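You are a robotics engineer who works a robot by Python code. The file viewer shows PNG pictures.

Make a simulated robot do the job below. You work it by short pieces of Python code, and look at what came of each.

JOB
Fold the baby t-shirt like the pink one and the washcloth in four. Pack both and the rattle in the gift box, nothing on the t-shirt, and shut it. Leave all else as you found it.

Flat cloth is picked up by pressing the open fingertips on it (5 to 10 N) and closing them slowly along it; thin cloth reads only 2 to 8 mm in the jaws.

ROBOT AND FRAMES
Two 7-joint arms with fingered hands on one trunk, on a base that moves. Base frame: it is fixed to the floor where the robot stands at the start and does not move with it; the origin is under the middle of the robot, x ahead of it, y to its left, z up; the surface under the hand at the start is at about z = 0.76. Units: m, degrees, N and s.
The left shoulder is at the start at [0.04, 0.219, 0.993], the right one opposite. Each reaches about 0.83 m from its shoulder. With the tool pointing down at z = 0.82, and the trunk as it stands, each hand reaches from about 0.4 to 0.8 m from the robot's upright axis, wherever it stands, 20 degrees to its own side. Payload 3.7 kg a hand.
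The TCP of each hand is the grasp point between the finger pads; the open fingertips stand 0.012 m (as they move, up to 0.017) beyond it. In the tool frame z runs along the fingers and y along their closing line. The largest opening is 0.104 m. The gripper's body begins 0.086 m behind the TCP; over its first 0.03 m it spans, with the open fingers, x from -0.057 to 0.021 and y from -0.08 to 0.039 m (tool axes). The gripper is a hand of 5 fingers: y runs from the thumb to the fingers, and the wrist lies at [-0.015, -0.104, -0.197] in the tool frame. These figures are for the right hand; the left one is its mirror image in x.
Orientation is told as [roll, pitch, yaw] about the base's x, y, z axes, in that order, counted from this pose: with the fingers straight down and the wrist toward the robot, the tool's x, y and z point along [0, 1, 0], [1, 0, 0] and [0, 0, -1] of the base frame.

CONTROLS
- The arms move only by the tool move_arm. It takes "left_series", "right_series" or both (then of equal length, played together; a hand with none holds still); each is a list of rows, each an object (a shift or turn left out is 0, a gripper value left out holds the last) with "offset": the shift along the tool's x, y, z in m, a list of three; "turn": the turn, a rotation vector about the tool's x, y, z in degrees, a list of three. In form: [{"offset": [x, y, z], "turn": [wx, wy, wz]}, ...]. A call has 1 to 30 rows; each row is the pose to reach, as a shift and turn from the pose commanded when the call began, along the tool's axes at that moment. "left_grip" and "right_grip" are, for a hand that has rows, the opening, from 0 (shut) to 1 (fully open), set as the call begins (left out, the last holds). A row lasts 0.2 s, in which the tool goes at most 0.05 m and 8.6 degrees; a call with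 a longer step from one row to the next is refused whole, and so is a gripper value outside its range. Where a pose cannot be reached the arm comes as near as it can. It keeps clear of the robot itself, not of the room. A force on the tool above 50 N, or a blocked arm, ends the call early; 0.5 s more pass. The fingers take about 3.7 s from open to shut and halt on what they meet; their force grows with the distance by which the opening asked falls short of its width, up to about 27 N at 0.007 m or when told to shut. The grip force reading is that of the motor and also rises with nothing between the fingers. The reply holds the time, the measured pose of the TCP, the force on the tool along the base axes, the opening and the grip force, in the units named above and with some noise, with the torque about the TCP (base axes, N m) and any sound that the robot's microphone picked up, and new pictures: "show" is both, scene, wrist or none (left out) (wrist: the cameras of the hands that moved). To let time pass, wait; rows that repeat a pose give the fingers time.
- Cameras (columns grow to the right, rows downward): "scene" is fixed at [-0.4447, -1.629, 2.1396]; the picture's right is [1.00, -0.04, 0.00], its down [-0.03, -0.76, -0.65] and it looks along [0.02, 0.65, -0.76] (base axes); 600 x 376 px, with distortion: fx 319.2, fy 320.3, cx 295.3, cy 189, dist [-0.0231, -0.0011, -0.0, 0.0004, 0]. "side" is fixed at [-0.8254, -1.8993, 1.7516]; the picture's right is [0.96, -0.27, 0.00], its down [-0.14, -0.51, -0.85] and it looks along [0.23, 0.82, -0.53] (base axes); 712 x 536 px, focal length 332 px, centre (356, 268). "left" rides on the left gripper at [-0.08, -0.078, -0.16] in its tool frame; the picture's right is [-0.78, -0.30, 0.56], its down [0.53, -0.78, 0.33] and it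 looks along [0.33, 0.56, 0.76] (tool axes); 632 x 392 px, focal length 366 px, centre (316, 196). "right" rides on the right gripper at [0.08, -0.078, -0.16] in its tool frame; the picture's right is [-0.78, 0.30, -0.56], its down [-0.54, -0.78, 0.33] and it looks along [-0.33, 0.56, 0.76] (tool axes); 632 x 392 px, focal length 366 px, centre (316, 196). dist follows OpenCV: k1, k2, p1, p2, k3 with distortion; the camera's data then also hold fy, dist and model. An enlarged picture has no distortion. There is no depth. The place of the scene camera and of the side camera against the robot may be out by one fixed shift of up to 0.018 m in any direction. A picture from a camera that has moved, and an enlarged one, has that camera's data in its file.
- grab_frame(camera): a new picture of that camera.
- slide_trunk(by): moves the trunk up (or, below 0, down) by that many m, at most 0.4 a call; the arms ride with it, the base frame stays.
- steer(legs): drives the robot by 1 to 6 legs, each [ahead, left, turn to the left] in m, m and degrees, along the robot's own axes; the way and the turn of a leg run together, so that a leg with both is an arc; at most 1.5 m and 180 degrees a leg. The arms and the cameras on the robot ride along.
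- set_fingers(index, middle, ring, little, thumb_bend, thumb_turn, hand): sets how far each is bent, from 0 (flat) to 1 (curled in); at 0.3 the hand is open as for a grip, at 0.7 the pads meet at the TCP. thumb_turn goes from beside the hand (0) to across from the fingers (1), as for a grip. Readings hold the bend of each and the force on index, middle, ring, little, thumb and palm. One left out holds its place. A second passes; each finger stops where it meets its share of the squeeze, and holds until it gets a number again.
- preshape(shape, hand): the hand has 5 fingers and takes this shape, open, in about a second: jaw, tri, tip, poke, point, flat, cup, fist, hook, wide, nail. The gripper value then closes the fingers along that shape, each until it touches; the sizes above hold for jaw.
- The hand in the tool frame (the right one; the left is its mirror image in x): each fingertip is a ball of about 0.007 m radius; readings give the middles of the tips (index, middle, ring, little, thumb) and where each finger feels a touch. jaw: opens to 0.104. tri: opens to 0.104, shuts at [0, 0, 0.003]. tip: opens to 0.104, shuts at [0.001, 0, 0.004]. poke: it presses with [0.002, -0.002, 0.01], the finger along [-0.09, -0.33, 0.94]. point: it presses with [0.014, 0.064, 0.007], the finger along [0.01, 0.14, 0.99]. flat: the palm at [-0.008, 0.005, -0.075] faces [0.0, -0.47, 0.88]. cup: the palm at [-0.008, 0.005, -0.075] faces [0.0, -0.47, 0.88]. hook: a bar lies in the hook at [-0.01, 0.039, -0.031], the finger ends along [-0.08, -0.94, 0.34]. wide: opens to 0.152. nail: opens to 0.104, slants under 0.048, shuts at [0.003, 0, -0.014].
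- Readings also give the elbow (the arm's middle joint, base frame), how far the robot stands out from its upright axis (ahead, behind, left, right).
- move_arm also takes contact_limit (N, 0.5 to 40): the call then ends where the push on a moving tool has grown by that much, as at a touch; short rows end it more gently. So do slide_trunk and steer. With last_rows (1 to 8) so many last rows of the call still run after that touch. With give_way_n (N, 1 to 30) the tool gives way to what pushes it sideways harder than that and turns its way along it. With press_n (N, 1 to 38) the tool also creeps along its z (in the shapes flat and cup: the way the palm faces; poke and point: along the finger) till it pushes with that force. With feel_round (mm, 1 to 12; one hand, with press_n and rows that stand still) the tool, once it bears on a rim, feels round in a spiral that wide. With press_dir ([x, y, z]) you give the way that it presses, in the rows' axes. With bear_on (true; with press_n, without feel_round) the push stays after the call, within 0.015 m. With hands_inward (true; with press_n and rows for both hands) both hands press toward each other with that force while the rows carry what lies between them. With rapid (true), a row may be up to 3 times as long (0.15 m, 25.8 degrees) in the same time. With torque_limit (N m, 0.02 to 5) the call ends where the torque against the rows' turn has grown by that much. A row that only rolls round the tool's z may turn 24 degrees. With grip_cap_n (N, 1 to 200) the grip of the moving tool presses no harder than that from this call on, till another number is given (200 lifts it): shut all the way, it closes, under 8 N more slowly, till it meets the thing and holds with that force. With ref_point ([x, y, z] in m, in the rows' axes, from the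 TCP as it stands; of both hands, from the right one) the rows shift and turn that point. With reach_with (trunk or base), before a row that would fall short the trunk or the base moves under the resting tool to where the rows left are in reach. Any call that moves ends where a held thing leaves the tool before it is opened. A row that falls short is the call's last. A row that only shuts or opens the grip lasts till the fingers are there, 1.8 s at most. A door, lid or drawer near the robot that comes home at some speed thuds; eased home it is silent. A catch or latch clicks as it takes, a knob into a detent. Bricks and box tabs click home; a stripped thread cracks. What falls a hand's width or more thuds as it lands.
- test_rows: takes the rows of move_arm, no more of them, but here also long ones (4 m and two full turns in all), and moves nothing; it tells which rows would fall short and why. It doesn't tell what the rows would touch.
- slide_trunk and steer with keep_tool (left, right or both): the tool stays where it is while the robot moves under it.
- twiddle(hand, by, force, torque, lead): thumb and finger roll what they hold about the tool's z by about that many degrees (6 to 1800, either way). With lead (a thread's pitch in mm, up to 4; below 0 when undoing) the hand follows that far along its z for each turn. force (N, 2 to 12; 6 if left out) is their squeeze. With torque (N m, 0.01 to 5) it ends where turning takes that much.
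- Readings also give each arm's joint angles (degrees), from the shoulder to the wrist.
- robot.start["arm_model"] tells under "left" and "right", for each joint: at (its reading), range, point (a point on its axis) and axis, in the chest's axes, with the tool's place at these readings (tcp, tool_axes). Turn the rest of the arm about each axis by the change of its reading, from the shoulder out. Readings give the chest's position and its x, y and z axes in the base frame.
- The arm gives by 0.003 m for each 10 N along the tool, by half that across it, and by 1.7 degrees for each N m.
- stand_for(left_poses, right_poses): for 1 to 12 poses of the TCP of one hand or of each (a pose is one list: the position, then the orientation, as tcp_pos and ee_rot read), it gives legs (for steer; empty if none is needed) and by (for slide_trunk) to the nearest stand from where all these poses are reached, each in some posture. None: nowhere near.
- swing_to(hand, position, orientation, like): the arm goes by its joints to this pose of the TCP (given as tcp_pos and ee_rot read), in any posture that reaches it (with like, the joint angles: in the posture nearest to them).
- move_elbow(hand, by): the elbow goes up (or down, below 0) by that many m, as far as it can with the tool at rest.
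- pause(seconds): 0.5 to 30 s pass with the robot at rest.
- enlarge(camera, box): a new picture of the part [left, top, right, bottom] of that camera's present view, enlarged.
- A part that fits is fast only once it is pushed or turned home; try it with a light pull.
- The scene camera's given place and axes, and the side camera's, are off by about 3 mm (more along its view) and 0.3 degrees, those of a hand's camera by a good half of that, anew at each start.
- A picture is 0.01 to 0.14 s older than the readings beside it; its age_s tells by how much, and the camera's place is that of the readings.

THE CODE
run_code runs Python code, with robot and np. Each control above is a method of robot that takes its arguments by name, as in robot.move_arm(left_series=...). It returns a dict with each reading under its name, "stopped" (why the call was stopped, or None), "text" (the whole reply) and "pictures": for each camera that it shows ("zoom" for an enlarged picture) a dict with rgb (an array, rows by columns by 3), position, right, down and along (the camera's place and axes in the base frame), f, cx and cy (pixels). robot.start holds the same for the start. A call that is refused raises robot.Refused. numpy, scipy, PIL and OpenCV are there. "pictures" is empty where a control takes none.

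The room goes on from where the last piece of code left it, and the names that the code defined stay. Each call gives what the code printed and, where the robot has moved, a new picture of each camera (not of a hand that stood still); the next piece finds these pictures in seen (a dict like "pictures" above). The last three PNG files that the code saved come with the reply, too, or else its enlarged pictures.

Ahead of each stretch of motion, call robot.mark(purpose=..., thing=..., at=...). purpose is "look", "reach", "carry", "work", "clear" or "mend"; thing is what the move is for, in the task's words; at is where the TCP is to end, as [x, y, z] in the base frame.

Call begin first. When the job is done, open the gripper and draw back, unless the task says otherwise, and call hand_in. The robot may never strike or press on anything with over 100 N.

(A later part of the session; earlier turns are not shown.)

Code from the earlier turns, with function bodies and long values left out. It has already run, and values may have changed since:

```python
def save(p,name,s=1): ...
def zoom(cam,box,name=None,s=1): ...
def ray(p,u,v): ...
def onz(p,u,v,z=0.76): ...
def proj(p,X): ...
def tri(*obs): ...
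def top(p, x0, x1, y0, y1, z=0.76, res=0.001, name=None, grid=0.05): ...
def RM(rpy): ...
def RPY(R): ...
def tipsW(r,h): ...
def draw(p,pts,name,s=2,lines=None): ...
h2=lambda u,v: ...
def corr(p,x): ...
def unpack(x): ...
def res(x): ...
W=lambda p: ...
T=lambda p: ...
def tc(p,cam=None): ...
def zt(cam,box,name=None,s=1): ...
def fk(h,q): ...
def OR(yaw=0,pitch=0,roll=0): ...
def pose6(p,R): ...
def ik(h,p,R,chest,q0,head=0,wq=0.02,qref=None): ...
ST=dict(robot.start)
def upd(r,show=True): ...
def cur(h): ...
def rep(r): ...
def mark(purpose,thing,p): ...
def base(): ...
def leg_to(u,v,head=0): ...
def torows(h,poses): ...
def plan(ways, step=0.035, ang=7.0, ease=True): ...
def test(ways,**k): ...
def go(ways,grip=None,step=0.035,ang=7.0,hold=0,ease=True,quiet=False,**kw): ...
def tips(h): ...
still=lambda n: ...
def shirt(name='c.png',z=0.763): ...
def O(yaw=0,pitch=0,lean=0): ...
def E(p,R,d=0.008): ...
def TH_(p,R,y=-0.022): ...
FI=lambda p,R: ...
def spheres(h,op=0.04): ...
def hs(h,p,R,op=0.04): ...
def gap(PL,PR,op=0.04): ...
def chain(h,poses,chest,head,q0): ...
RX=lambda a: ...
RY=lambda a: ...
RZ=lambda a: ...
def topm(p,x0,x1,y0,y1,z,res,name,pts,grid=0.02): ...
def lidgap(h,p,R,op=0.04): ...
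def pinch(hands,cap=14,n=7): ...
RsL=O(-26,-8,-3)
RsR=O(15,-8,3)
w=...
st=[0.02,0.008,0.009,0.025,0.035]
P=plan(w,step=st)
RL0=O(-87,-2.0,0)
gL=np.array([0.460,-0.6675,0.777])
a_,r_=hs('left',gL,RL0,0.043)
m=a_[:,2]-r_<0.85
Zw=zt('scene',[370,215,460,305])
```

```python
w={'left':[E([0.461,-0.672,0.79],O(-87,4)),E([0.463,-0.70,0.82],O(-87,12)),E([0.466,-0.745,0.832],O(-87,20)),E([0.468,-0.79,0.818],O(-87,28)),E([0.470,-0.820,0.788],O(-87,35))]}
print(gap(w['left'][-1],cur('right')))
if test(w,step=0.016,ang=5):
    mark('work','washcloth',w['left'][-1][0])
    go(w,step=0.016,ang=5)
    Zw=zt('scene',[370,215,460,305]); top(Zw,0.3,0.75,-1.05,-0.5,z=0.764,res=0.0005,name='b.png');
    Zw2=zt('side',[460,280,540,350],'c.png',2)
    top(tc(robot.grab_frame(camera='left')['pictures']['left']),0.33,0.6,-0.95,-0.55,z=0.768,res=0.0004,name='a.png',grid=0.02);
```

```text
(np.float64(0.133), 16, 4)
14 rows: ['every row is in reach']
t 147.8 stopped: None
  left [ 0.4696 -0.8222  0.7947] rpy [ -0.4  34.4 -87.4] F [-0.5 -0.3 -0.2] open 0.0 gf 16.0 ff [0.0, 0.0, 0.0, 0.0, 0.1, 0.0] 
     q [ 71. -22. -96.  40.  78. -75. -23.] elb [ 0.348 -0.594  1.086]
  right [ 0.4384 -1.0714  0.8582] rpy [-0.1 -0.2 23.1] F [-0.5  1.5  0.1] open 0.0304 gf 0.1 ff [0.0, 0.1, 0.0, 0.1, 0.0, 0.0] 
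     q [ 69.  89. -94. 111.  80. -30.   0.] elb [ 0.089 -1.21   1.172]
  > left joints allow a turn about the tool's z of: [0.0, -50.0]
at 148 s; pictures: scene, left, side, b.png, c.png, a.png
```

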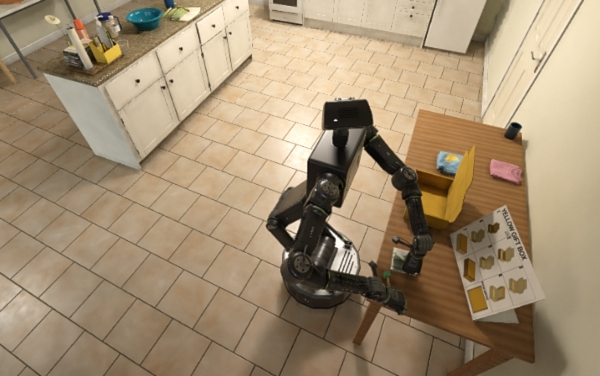

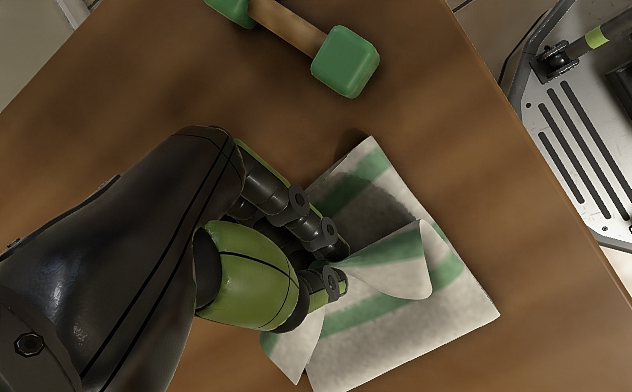

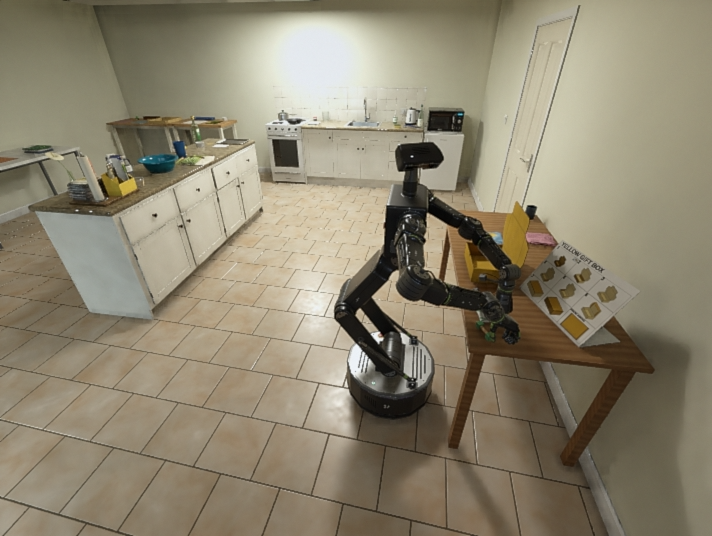

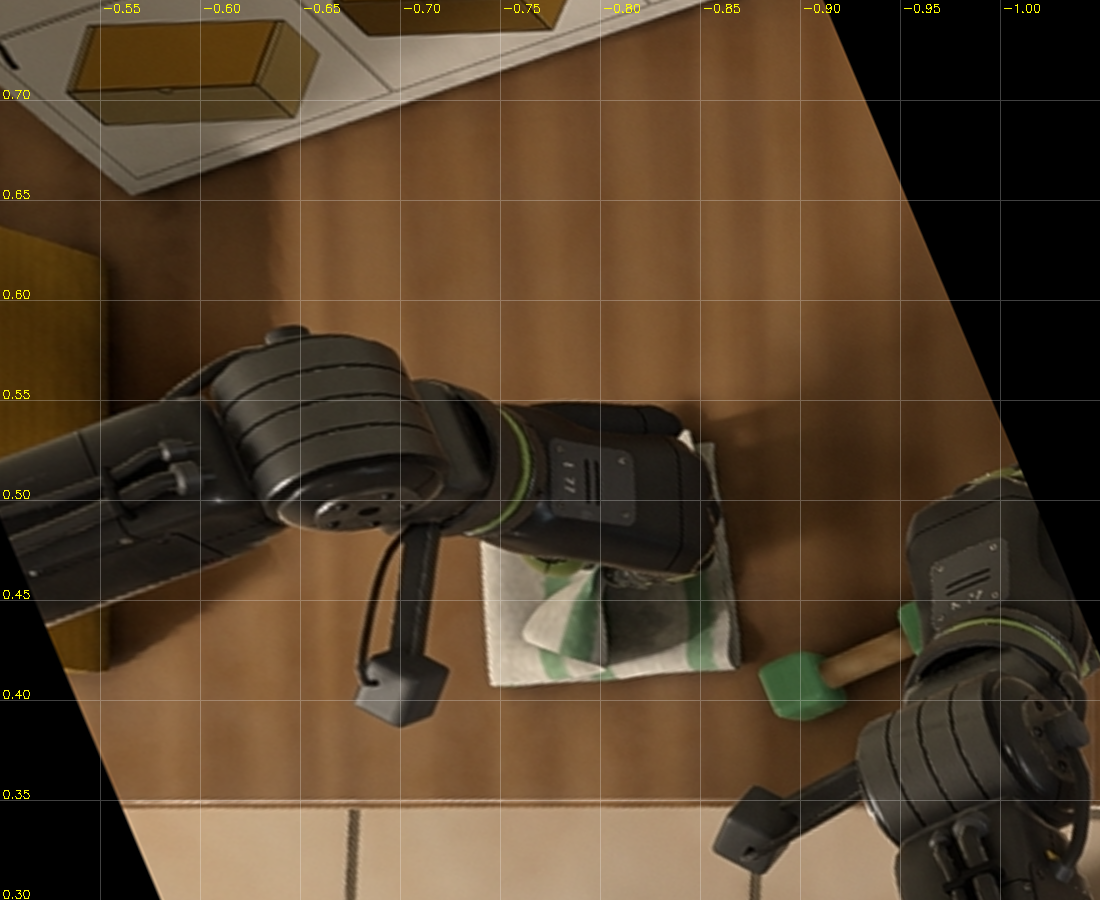

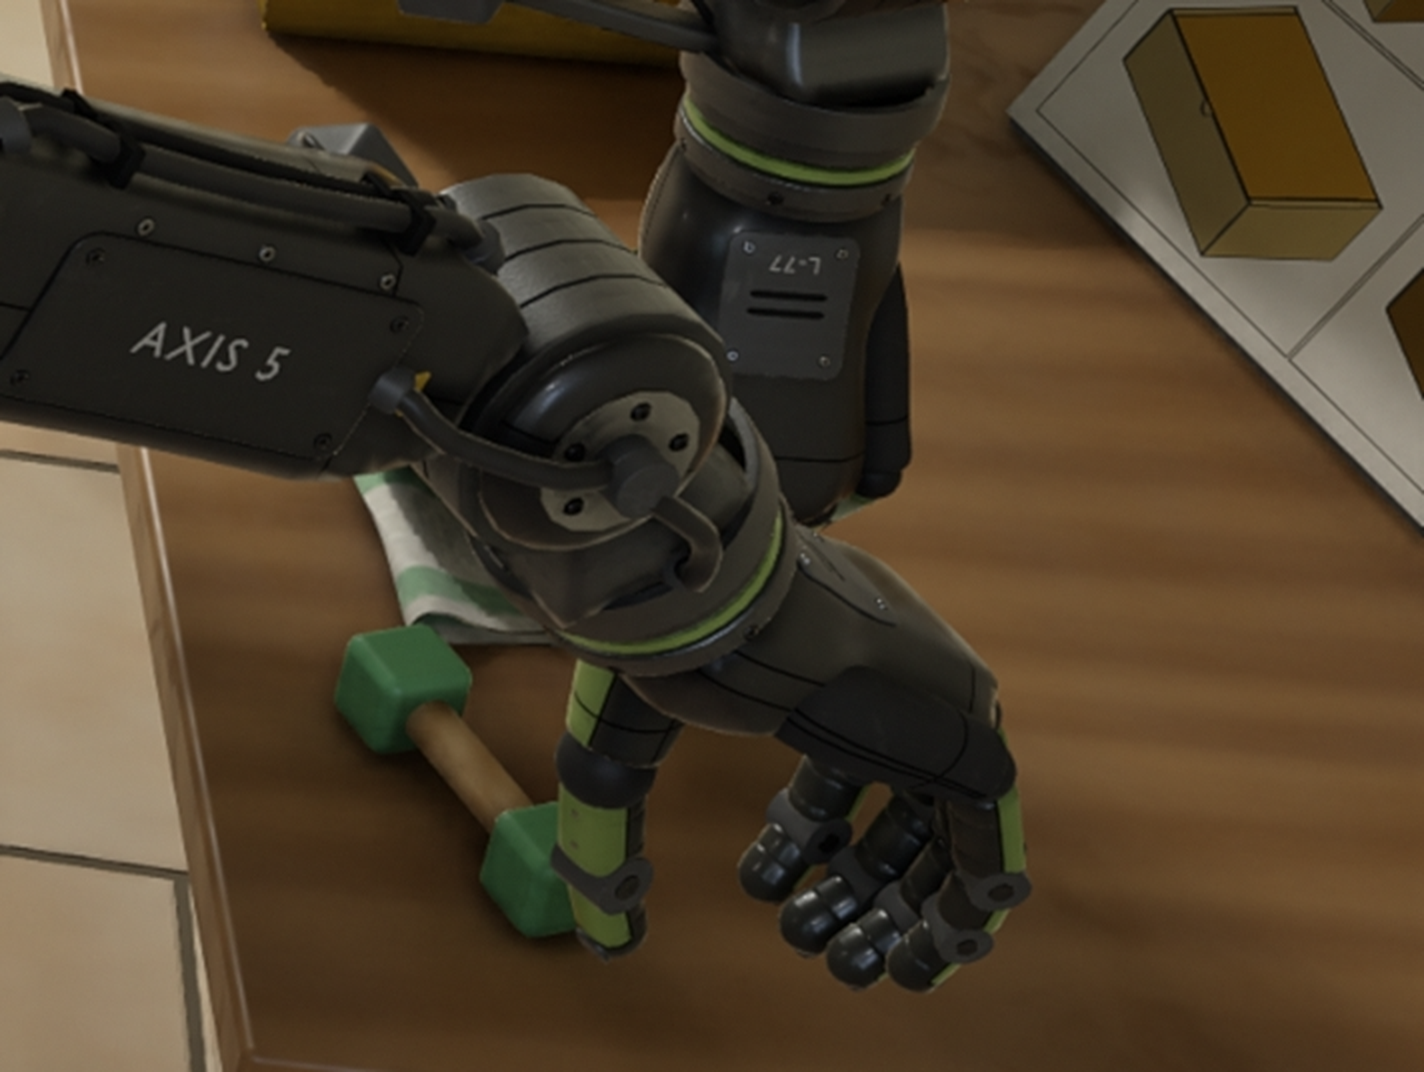

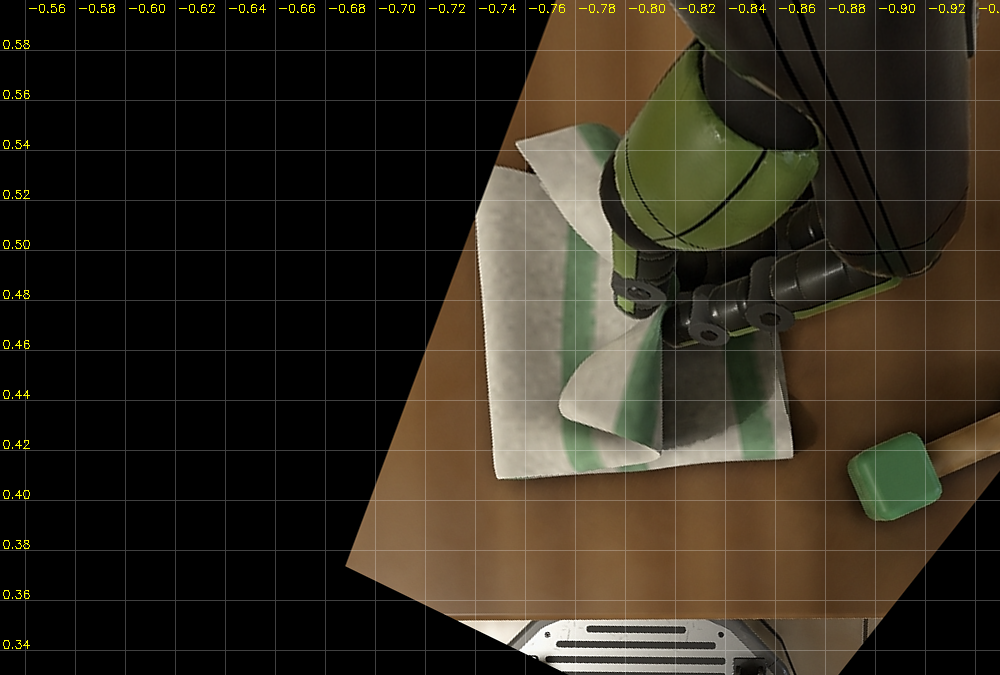

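```python
pl,Rl=cur('left')
go({'left':[(pl+[0,-0.001,0.003],Rl)]},grip=0.42,step=0.002,hold=0)
Zw=zt('scene',[370,225,440,285],'b.png',2)
```

```text
t 148.6 stopped: None
  left [ 0.4682 -0.8218  0.7956] rpy [ -0.6  34.4 -87.6] F [-0.  -0.4 -0.4] open 0.036 gf 0.0 ff [0.0, 0.0, 0.0, 0.0, 0.0, 0.0] 
     q [ 71. -22. -96.  41.  78. -75. -22.] elb [ 0.345 -0.594  1.091]
  right [ 0.4384 -1.0716  0.8582] rpy [-0.1 -0.2 23.1] F [-0.4  0.5  0.3] open 0.0304 gf 0.0 ff [0.0, 0.0, 0.0, 0.0, 0.1, 0.0] 
     q [ 69.  89. -94. 111.  80. -30.   0.] elb [ 0.089 -1.21   1.172]
  > left joints allow a turn about the tool's z of: [0.0, -50.0]
at 149 s; pictures: scene, left, side, b.png
```

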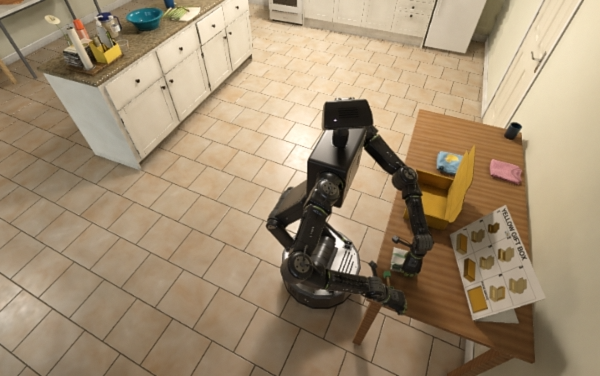

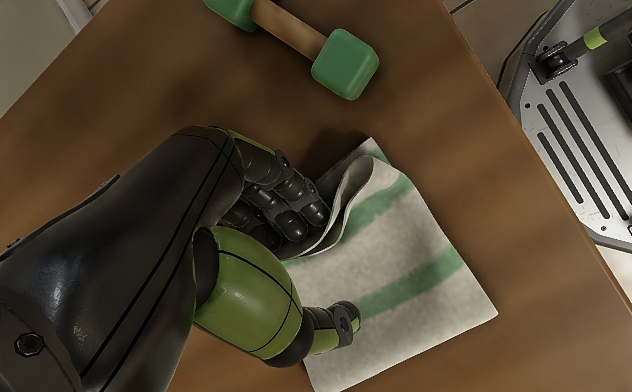

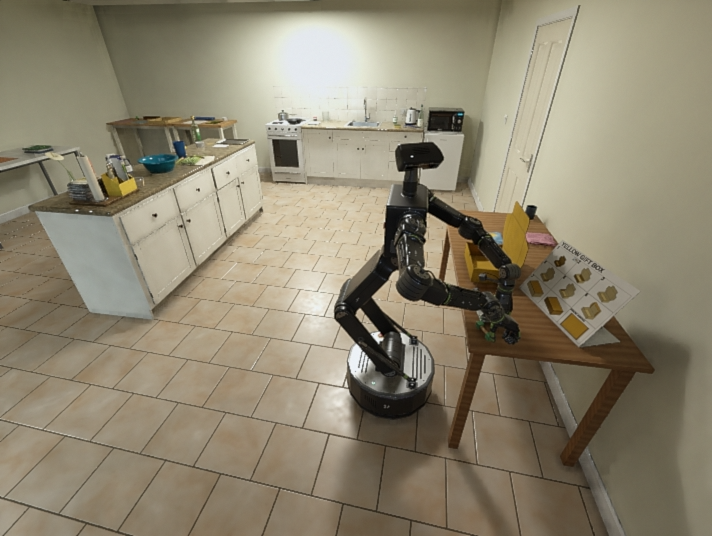

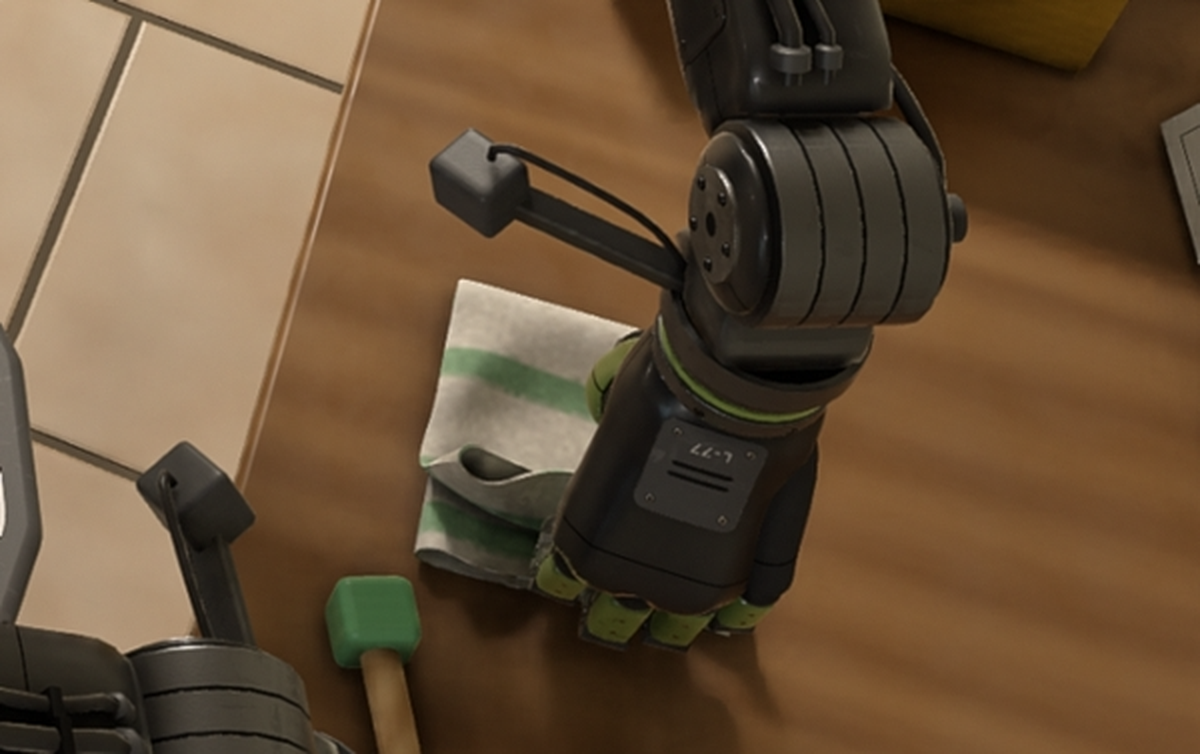

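```python
w={'left':[TH_([0.465,-0.818,0.797],O(-87,10),-.029),TH_([0.462,-0.838,0.7855],O(-87,-6),-.029),TH_([0.460,-0.868,0.783],O(-87,-14),-.029),([0.462,-0.885,0.825],O(-87,-10)),([0.464,-0.79,0.835],O(-87,-3))]}
st=[0.012,0.01,0.009,0.02,0.03]
P=plan(w,step=st);print([float(gap(a,cur('right'))[0]) for a in P['left']])
if test(w,step=st):
    go(w,step=st)
    Zw=zt('scene',[370,225,440,285],'b.png',2)
    top(tc(robot.grab_frame(camera='left')['pictures']['left']),0.33,0.6,-0.95,-0.55,z=0.770,res=0.0004,name='a.png',grid=0.02);
    zoom('right',[0,0,250,150],'c.png',2)
```

```text
[0.139, 0.139, 0.137, 0.137, 0.136, 0.13, 0.122, 0.113, 0.105, 0.103, 0.1, 0.111, 0.136, 0.171, 0.19]
15 rows: ['every row is in reach']
t 152.8 stopped: None
  left [ 0.4636 -0.7921  0.8361] rpy [  0.2  -3.  -86.7] F [-0.2 -0.3  0.1] open 0.0424 gf 0.1 ff [0.0, 0.0, 0.0, 0.1, 0.0, 0.1] 
     q [ 64.  14. -84.  86.  78. -49. -20.] elb [ 0.36  -0.404  1.046]
  right [ 0.4373 -1.0726  0.8586] rpy [-0.  -0.2 23. ] F [ 0.8 -0.2  0.4] open 0.0304 gf 0.1 ff [0.0, 0.0, 0.0, 0.1, 0.1, 0.1] 
     q [ 69.  89. -94. 111.  80. -30.   0.] elb [ 0.09  -1.211  1.171]
  > left joints allow a turn about the tool's z of: [90.0, -160.0]
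at 153 s; pictures: scene, left, side, b.png, a.png, c.png
```

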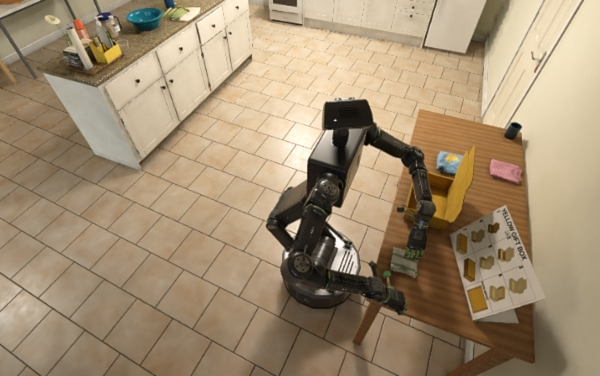

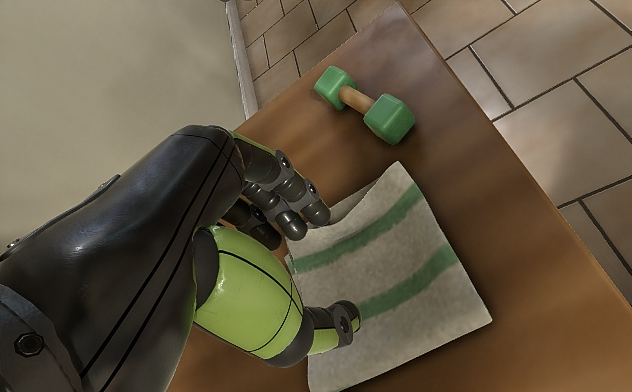

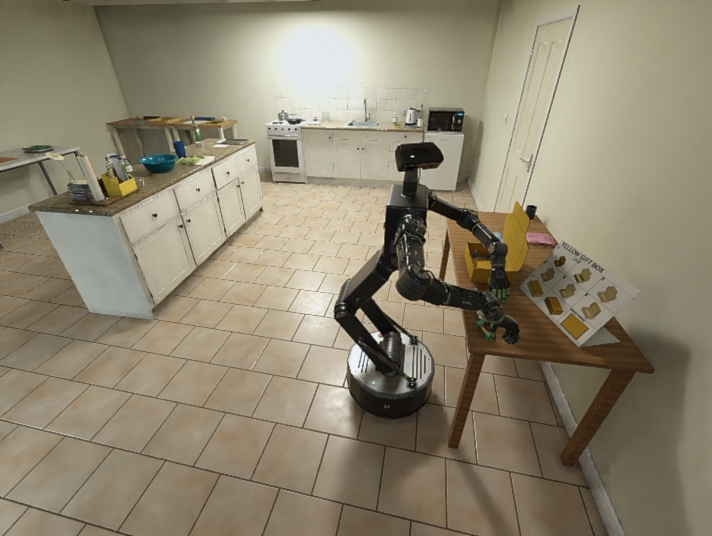

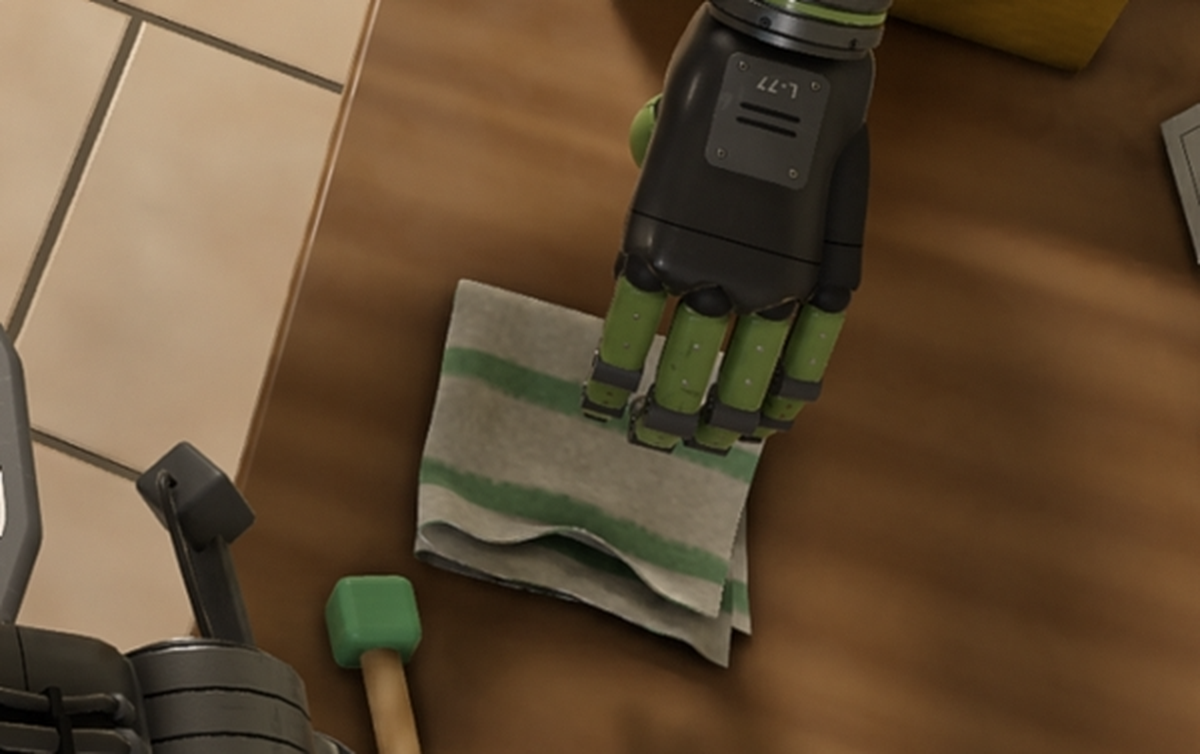

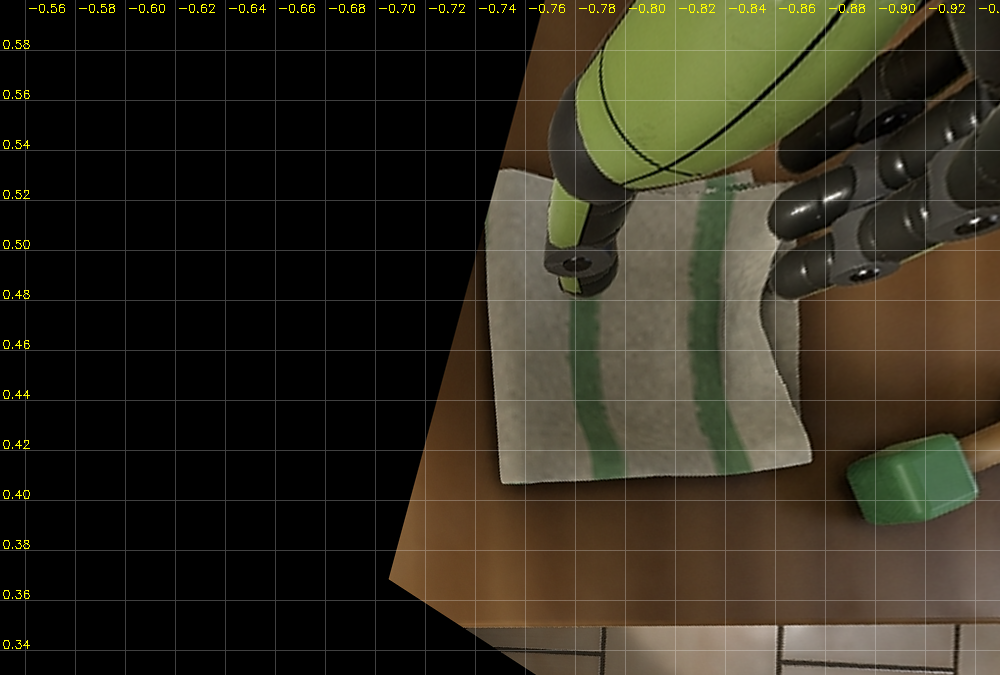

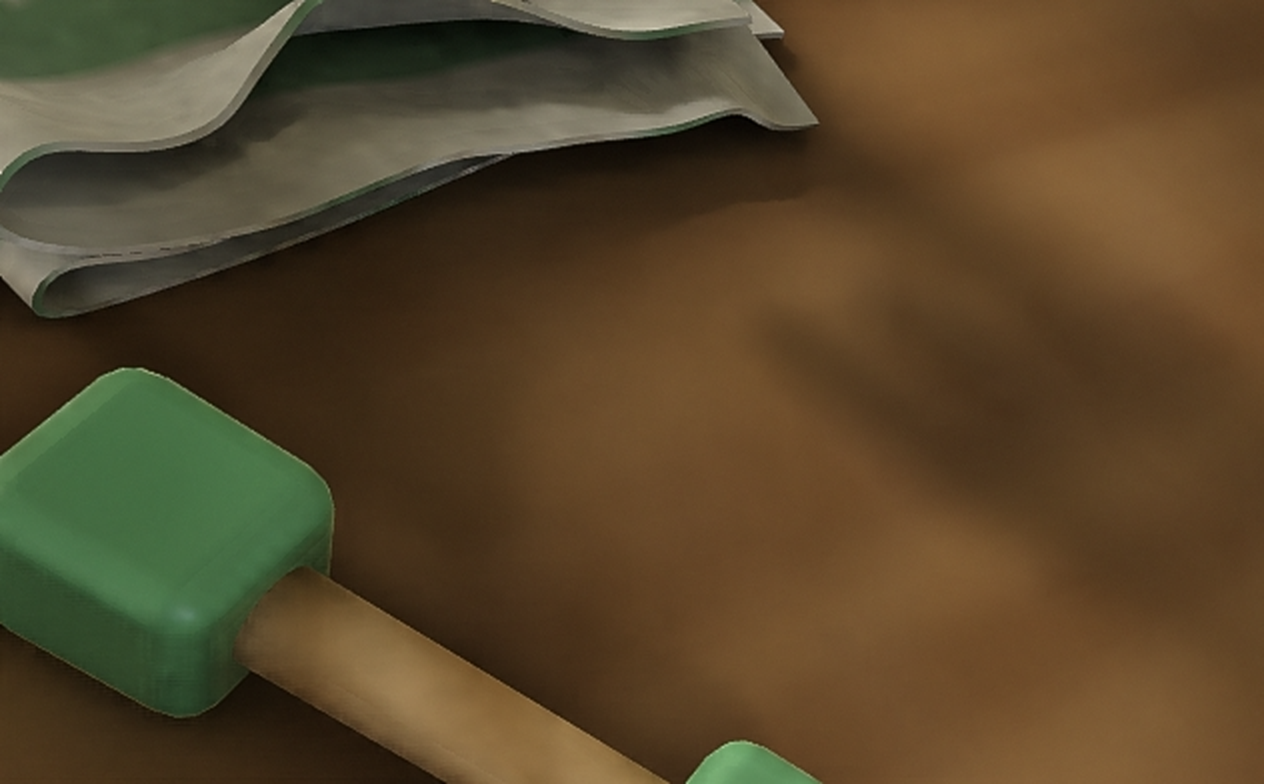

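```python
Lb=tc(seen['left']);Rb=tc(robot.grab_frame(camera='right')['pictures']['right'])
A_=onz(Rb,27,104,.789);B_=onz(Rb,149,177,.789);print(A_,B_,onz(Lb,389,114,.789),onz(Lb,334,82,.789))
print('fold edge',onz(Lb,492,320,.766),onz(Lb,340,391,.766))
rc=np.array([0.4205,-0.9405,0.778]);RR0=O(23,0,0);gR=rc+0.002*RR0[:,0]
RL0=O(-87,-2.5,0);gL=np.array([0.466,-0.7675,0.778])
mark('reach','washcloth and rattle',gL)
upd(robot.preshape(shape='tri',hand='right'),False)
w={'left':[(gL+[0,-0.008,0.045],RL0),(gL+[0,0,0.028],RL0)],'right':[(gR+[0.003,-0.03,0.065],RR0),(gR+[0,0,0.035],RR0)]}
if test(w,step=0.025):
    go(w,step=0.025,grip={'right':0.42})
    print(ST['right_fingertips'],tips('right'))
    topm(tc(robot.grab_frame(camera='right')['pictures']['right']),0.33,0.53,-1.03,-0.83,0.775,0.0003,'a.png',tips('right'))
```

```text
[ 0.4003 -0.9086  0.789 ] [ 0.4288 -0.9767  0.789 ] [ 0.4032 -0.9002  0.789 ] [ 0.4321 -0.9674  0.789 ]
fold edge [ 0.4074 -0.7514  0.766 ] [ 0.5119 -0.7441  0.766 ]
7 rows: ['every row is in reach']
t 155.9 stopped: None
  left [ 0.4651 -0.7684  0.8045] rpy [ -0.1  -2.3 -87. ] F [0.7 0.8 0.3] open 0.0424 gf 0.1 ff [0.0, 0.1, 0.0, 0.1, 0.0, 0.1] 
     q [ 62.  16. -85.  85.  78. -48. -25.] elb [ 0.35  -0.388  1.036]
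  right [ 0.4227 -0.936   0.8103] rpy [-0.1 -0.1 23. ] F [-0.  -0.1  0.1] open 0.0437 gf 0.0 ff [0.0, 0.0, 0.0, 0.0, 0.1, 0.1] 
     q [ 64.  74. -99. 123.  33. -38.  51.] elb [ 0.16  -1.195  1.135]
  > left joints allow a turn about the tool's z of: [90.0, -170.0]
  > right joints allow a turn about the tool's z of: [130.0, -10.0]
[[0.0086, 0.0289, 0.0043], [-0.0096, 0.0294, 0.0042], [-0.0245, -0.0071, -0.0542], [-0.036, -0.0073, -0.0625], [-0.0005, -0.0304, 0.0035]] [[ 0.4459 -0.9168  0.806 ]
 [ 0.4535 -0.9333  0.8062]
 [ 0.4256 -0.9612  0.8645]
 [ 0.4299 -0.9719  0.8728]
 [ 0.3949 -0.9483  0.8067]]
at 156 s; pictures: scene, right, left, side, a.png
```

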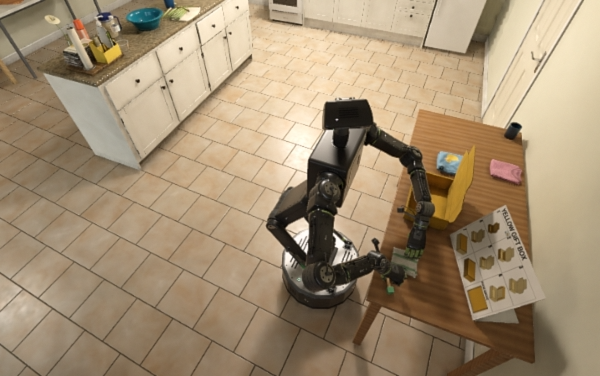

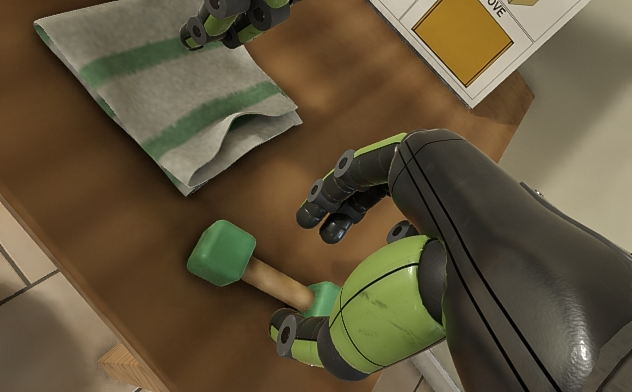

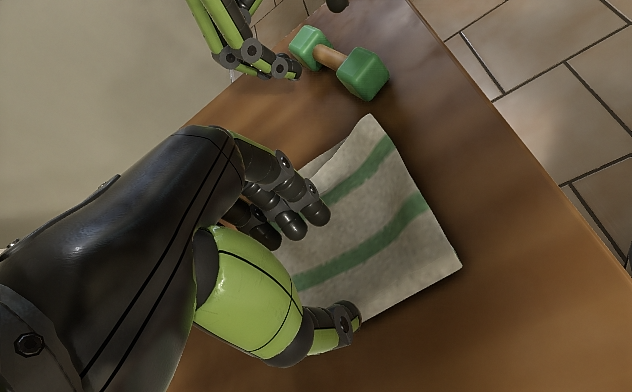

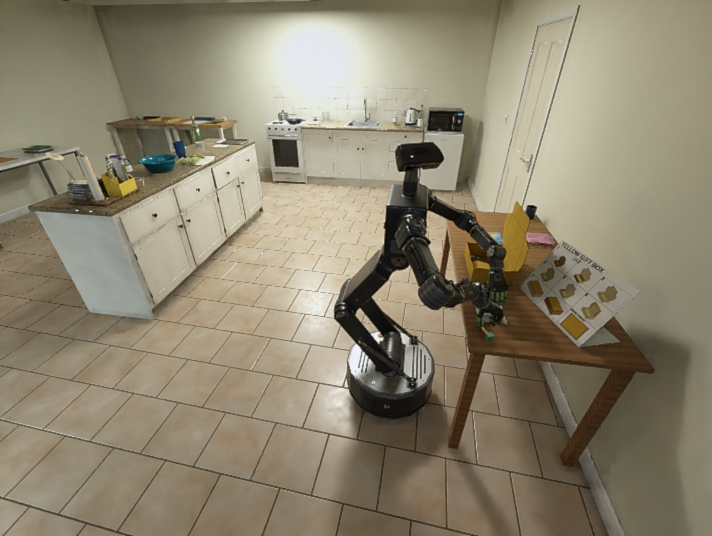

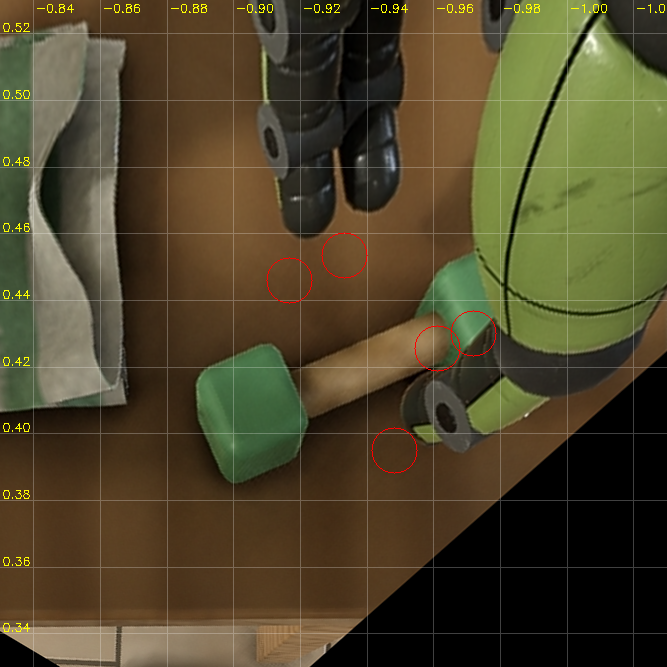

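```python
gR=np.array([0.4208,-0.940,0.7775])
go({'left':[(gL,RL0)],'right':[(gR,RR0)]},step=0.01,quiet=True)
upd(robot.move_arm(right_series=still(2),right_grip=0,grip_cap_n=10));print(ST['right_fingertips'])
pinch(['left'],cap=16)
a=zoom('left',[200,60,560,392],'a.png',2);b=zoom('right',[120,150,420,392],'b.png',2)
Zw=zt('scene',[370,225,440,285],'c.png',2)
```

```text
t 159.7 stopped: None
  left [ 0.4676 -0.7667  0.7806] rpy [ -0.1  -2.3 -87. ] F [-1.3  0.  -0.5] open 0.0424 gf 0.0 ff [0.0, 0.0, 0.0, 0.1, 0.0, 0.1] 
     q [ 59.  16. -85.  81.  78. -46. -28.] elb [ 0.345 -0.395  1.021]
  right [ 0.4219 -0.9428  0.7791] rpy [-0.   0.3 23.1] F [-0.1  0.6 -0.3] open 0.0109 gf 9.8 ff [4.6, 4.1, 0.0, 0.1, 9.0, 0.0] 
     q [ 60.  72. -99. 119.  28. -35.  54.] elb [ 0.168 -1.19   1.119]
  > left_mean force: [-0.01, 0.17, 0.1]
  > right_mean force: [0.12, -0.08, 0.34]
  > right_touch: [[0.008, 0.0073, 0.0043], [-0.0095, 0.0073, 0.0036], -, -, [-0.0001, -0.0072, 0.0038]]
  > right joints allow a turn about the tool's z of: [130.0, -10.0]
[[0.0079, 0.0127, 0.004], [-0.0084, 0.0124, 0.0024], [-0.0249, -0.0071, -0.0612], [-0.0358, -0.0072, -0.0686], [0.0005, -0.012, 0.0024]]
left press [ 0.467  -0.7663  0.7727] [-0.2, 1.1, 9.1] [0.0, 0.0, 0.0, 0.0, 6.7, 0.0]
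t 163.9 stopped: None
  left [ 0.4667 -0.7673  0.7739] rpy [  0.3  -2.8 -87.1] F [-0.5 -0.2  5.9] open 0.0 gf 16.0 ff [0.1, 0.1, 0.1, 0.0, 0.0, 0.0] 
     q [ 58.  15. -85.  80.  79. -45. -29.] elb [ 0.343 -0.394  1.018]
  right [ 0.4218 -0.9427  0.7793] rpy [-0.   0.3 23.1] F [-1.  -0.7 -0.5] open 0.0102 gf 10.1 ff [4.7, 4.1, 0.0, 0.1, 8.6, 0.0] 
     q [ 60.  72. -99. 119.  28. -35.  54.] elb [ 0.168 -1.19   1.119]
  > left_mean force: [-0.63, -0.47, 7.25]
  > right_mean force: [0.08, 0.24, -0.26]
  > right_touch: [[0.0074, 0.0068, 0.0049], [-0.0087, 0.0072, 0.0034], -, -, [0.0, -0.0066, 0.0041]]
  > left joints allow a turn about the tool's z of: [70.0, -130.0]
[[ 0.4642 -0.7721  0.7692]
 [ 0.4785 -0.7716  0.7697]
 [ 0.4948 -0.7667  0.7747]
 [ 0.5091 -0.7661  0.7859]
 [ 0.4674 -0.7562  0.7689]]
at 164 s; pictures: scene, right, left, side, a.png, b.png, c.png
```

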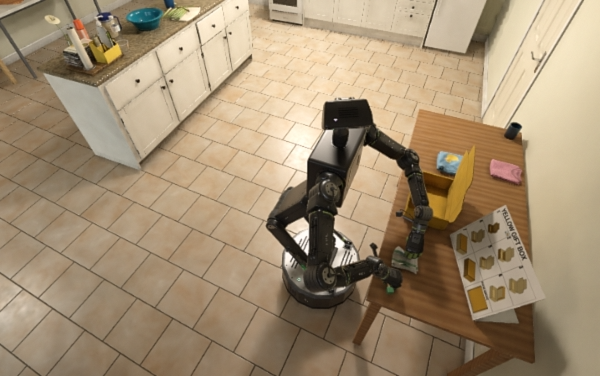

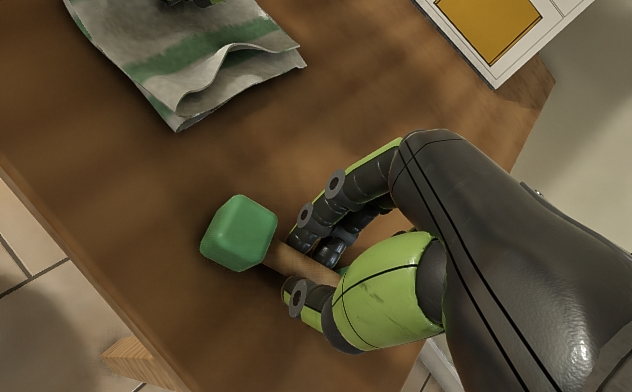

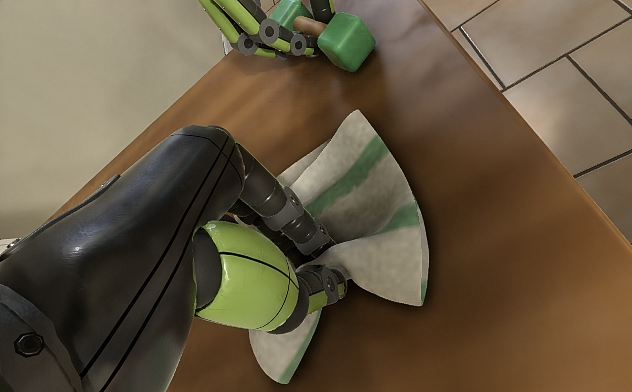

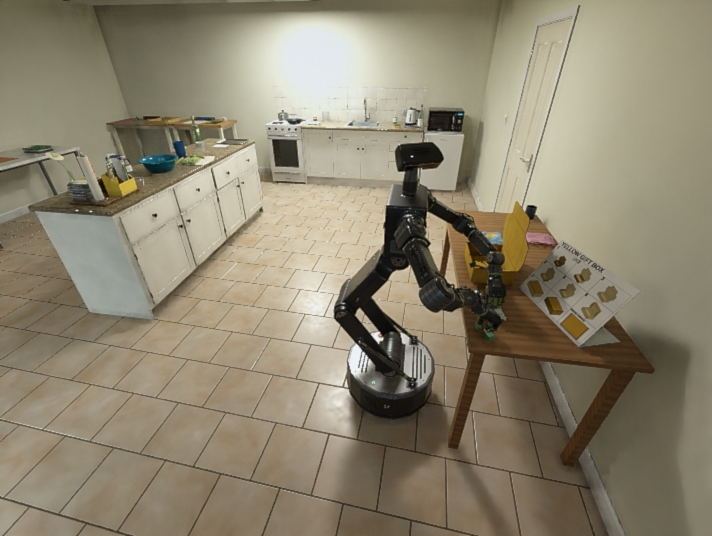

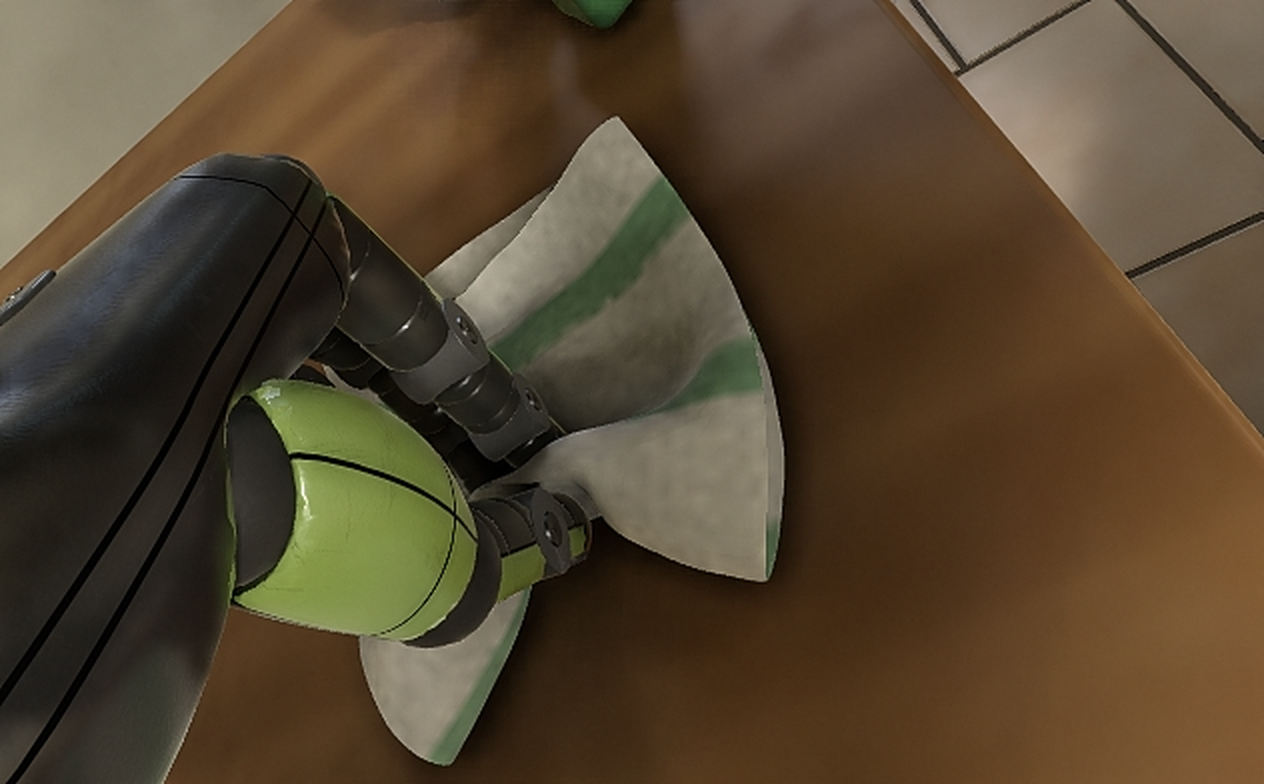

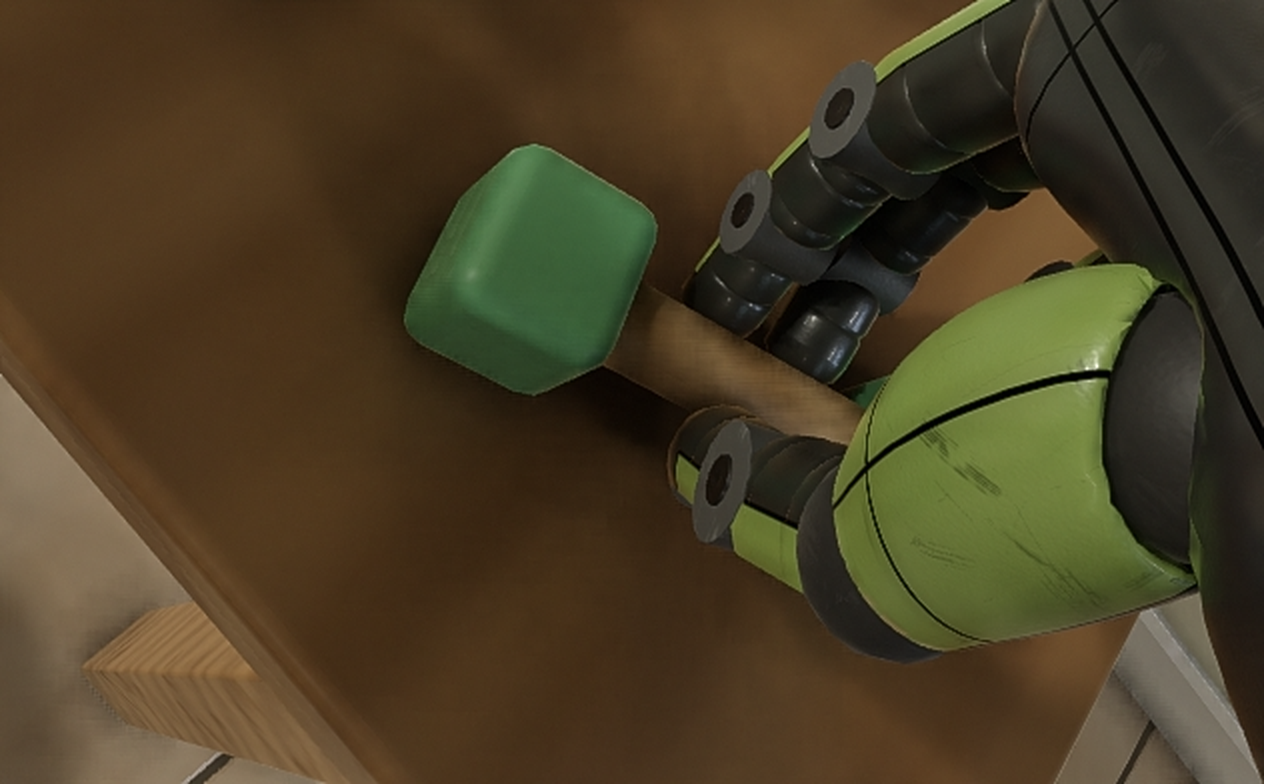

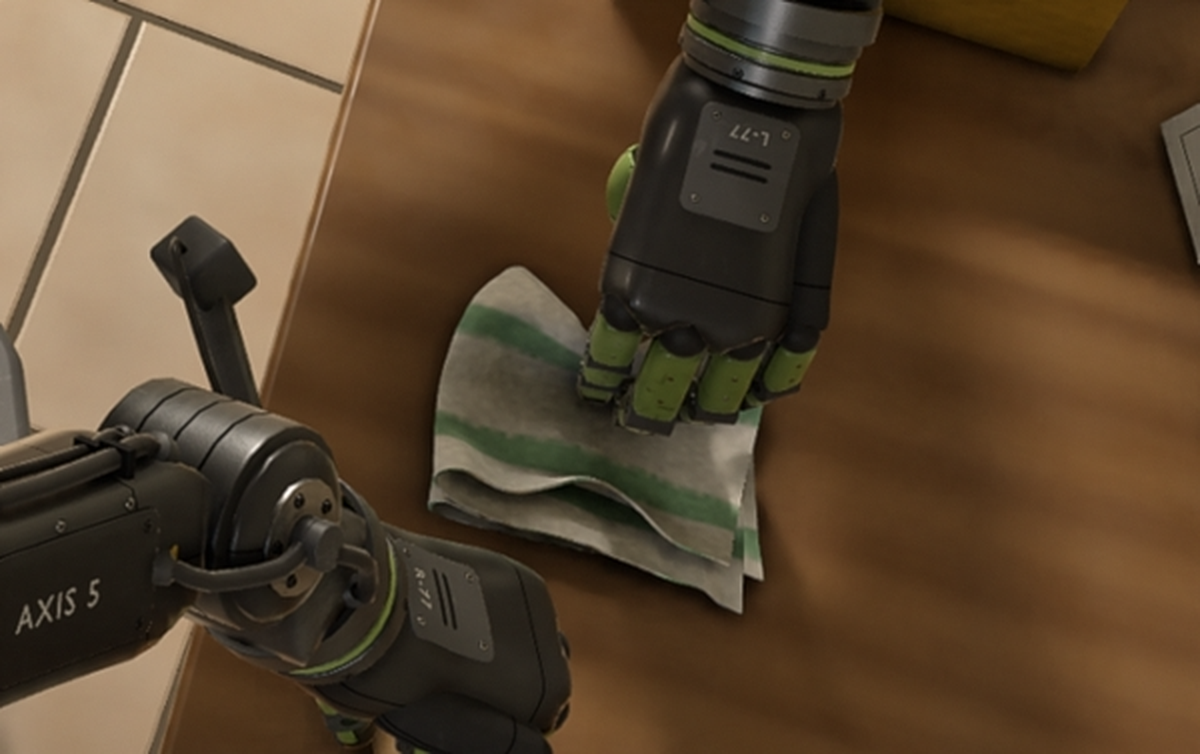

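```python
mark('carry','washcloth and rattle',[0.51,-0.45,0.79])
w={'left':[([0.468,-0.766,0.80],O(-87,-6)),([0.50,-0.76,0.945],O(-90,-16))],'right':[([0.423,-0.944,0.81],RR0),([0.46,-0.98,0.89],O(50,0,0))]}
if test(w,step=[0.01,0.025]):
    go(w,step=[0.01,0.025])
Zw2=zt('side',[455,245,535,315],'c.png',2)
```

```text
11 rows: ['every row is in reach']
t 167.1 stopped: None
  left [ 0.5005 -0.7603  0.9422] rpy [ -0.3 -15.4 -89.9] F [0.  0.  0.7] open 0.0 gf 16.0 ff [0.1, 0.0, 0.0, 0.0, 0.0, 0.1] 
     q [ 67.  22. -71.  88.  97. -53. -36.] elb [ 0.357 -0.361  1.074]
  right [ 0.4585 -0.9799  0.8904] rpy [ 0.2 -0.1 49.7] F [ 0.2 -0.4 -0.7] open 0.0105 gf 9.6 ff [5.1, 3.7, 0.0, 0.0, 8.9, 0.0] 
     q [ 79.  78. -96. 110.  98. -41. -26.] elb [ 0.152 -1.201  1.163]
  > right_touch: [[0.0086, 0.0054, 0.0043], [-0.0095, 0.0074, 0.0032], -, -, [0.0004, -0.0066, 0.0033]]
  > left joints allow a turn about the tool's z of: [130.0, -190.0]
  > right joints allow a turn about the tool's z of: [160.0, -170.0]
at 167 s; pictures: scene, right, left, side, c.png
```

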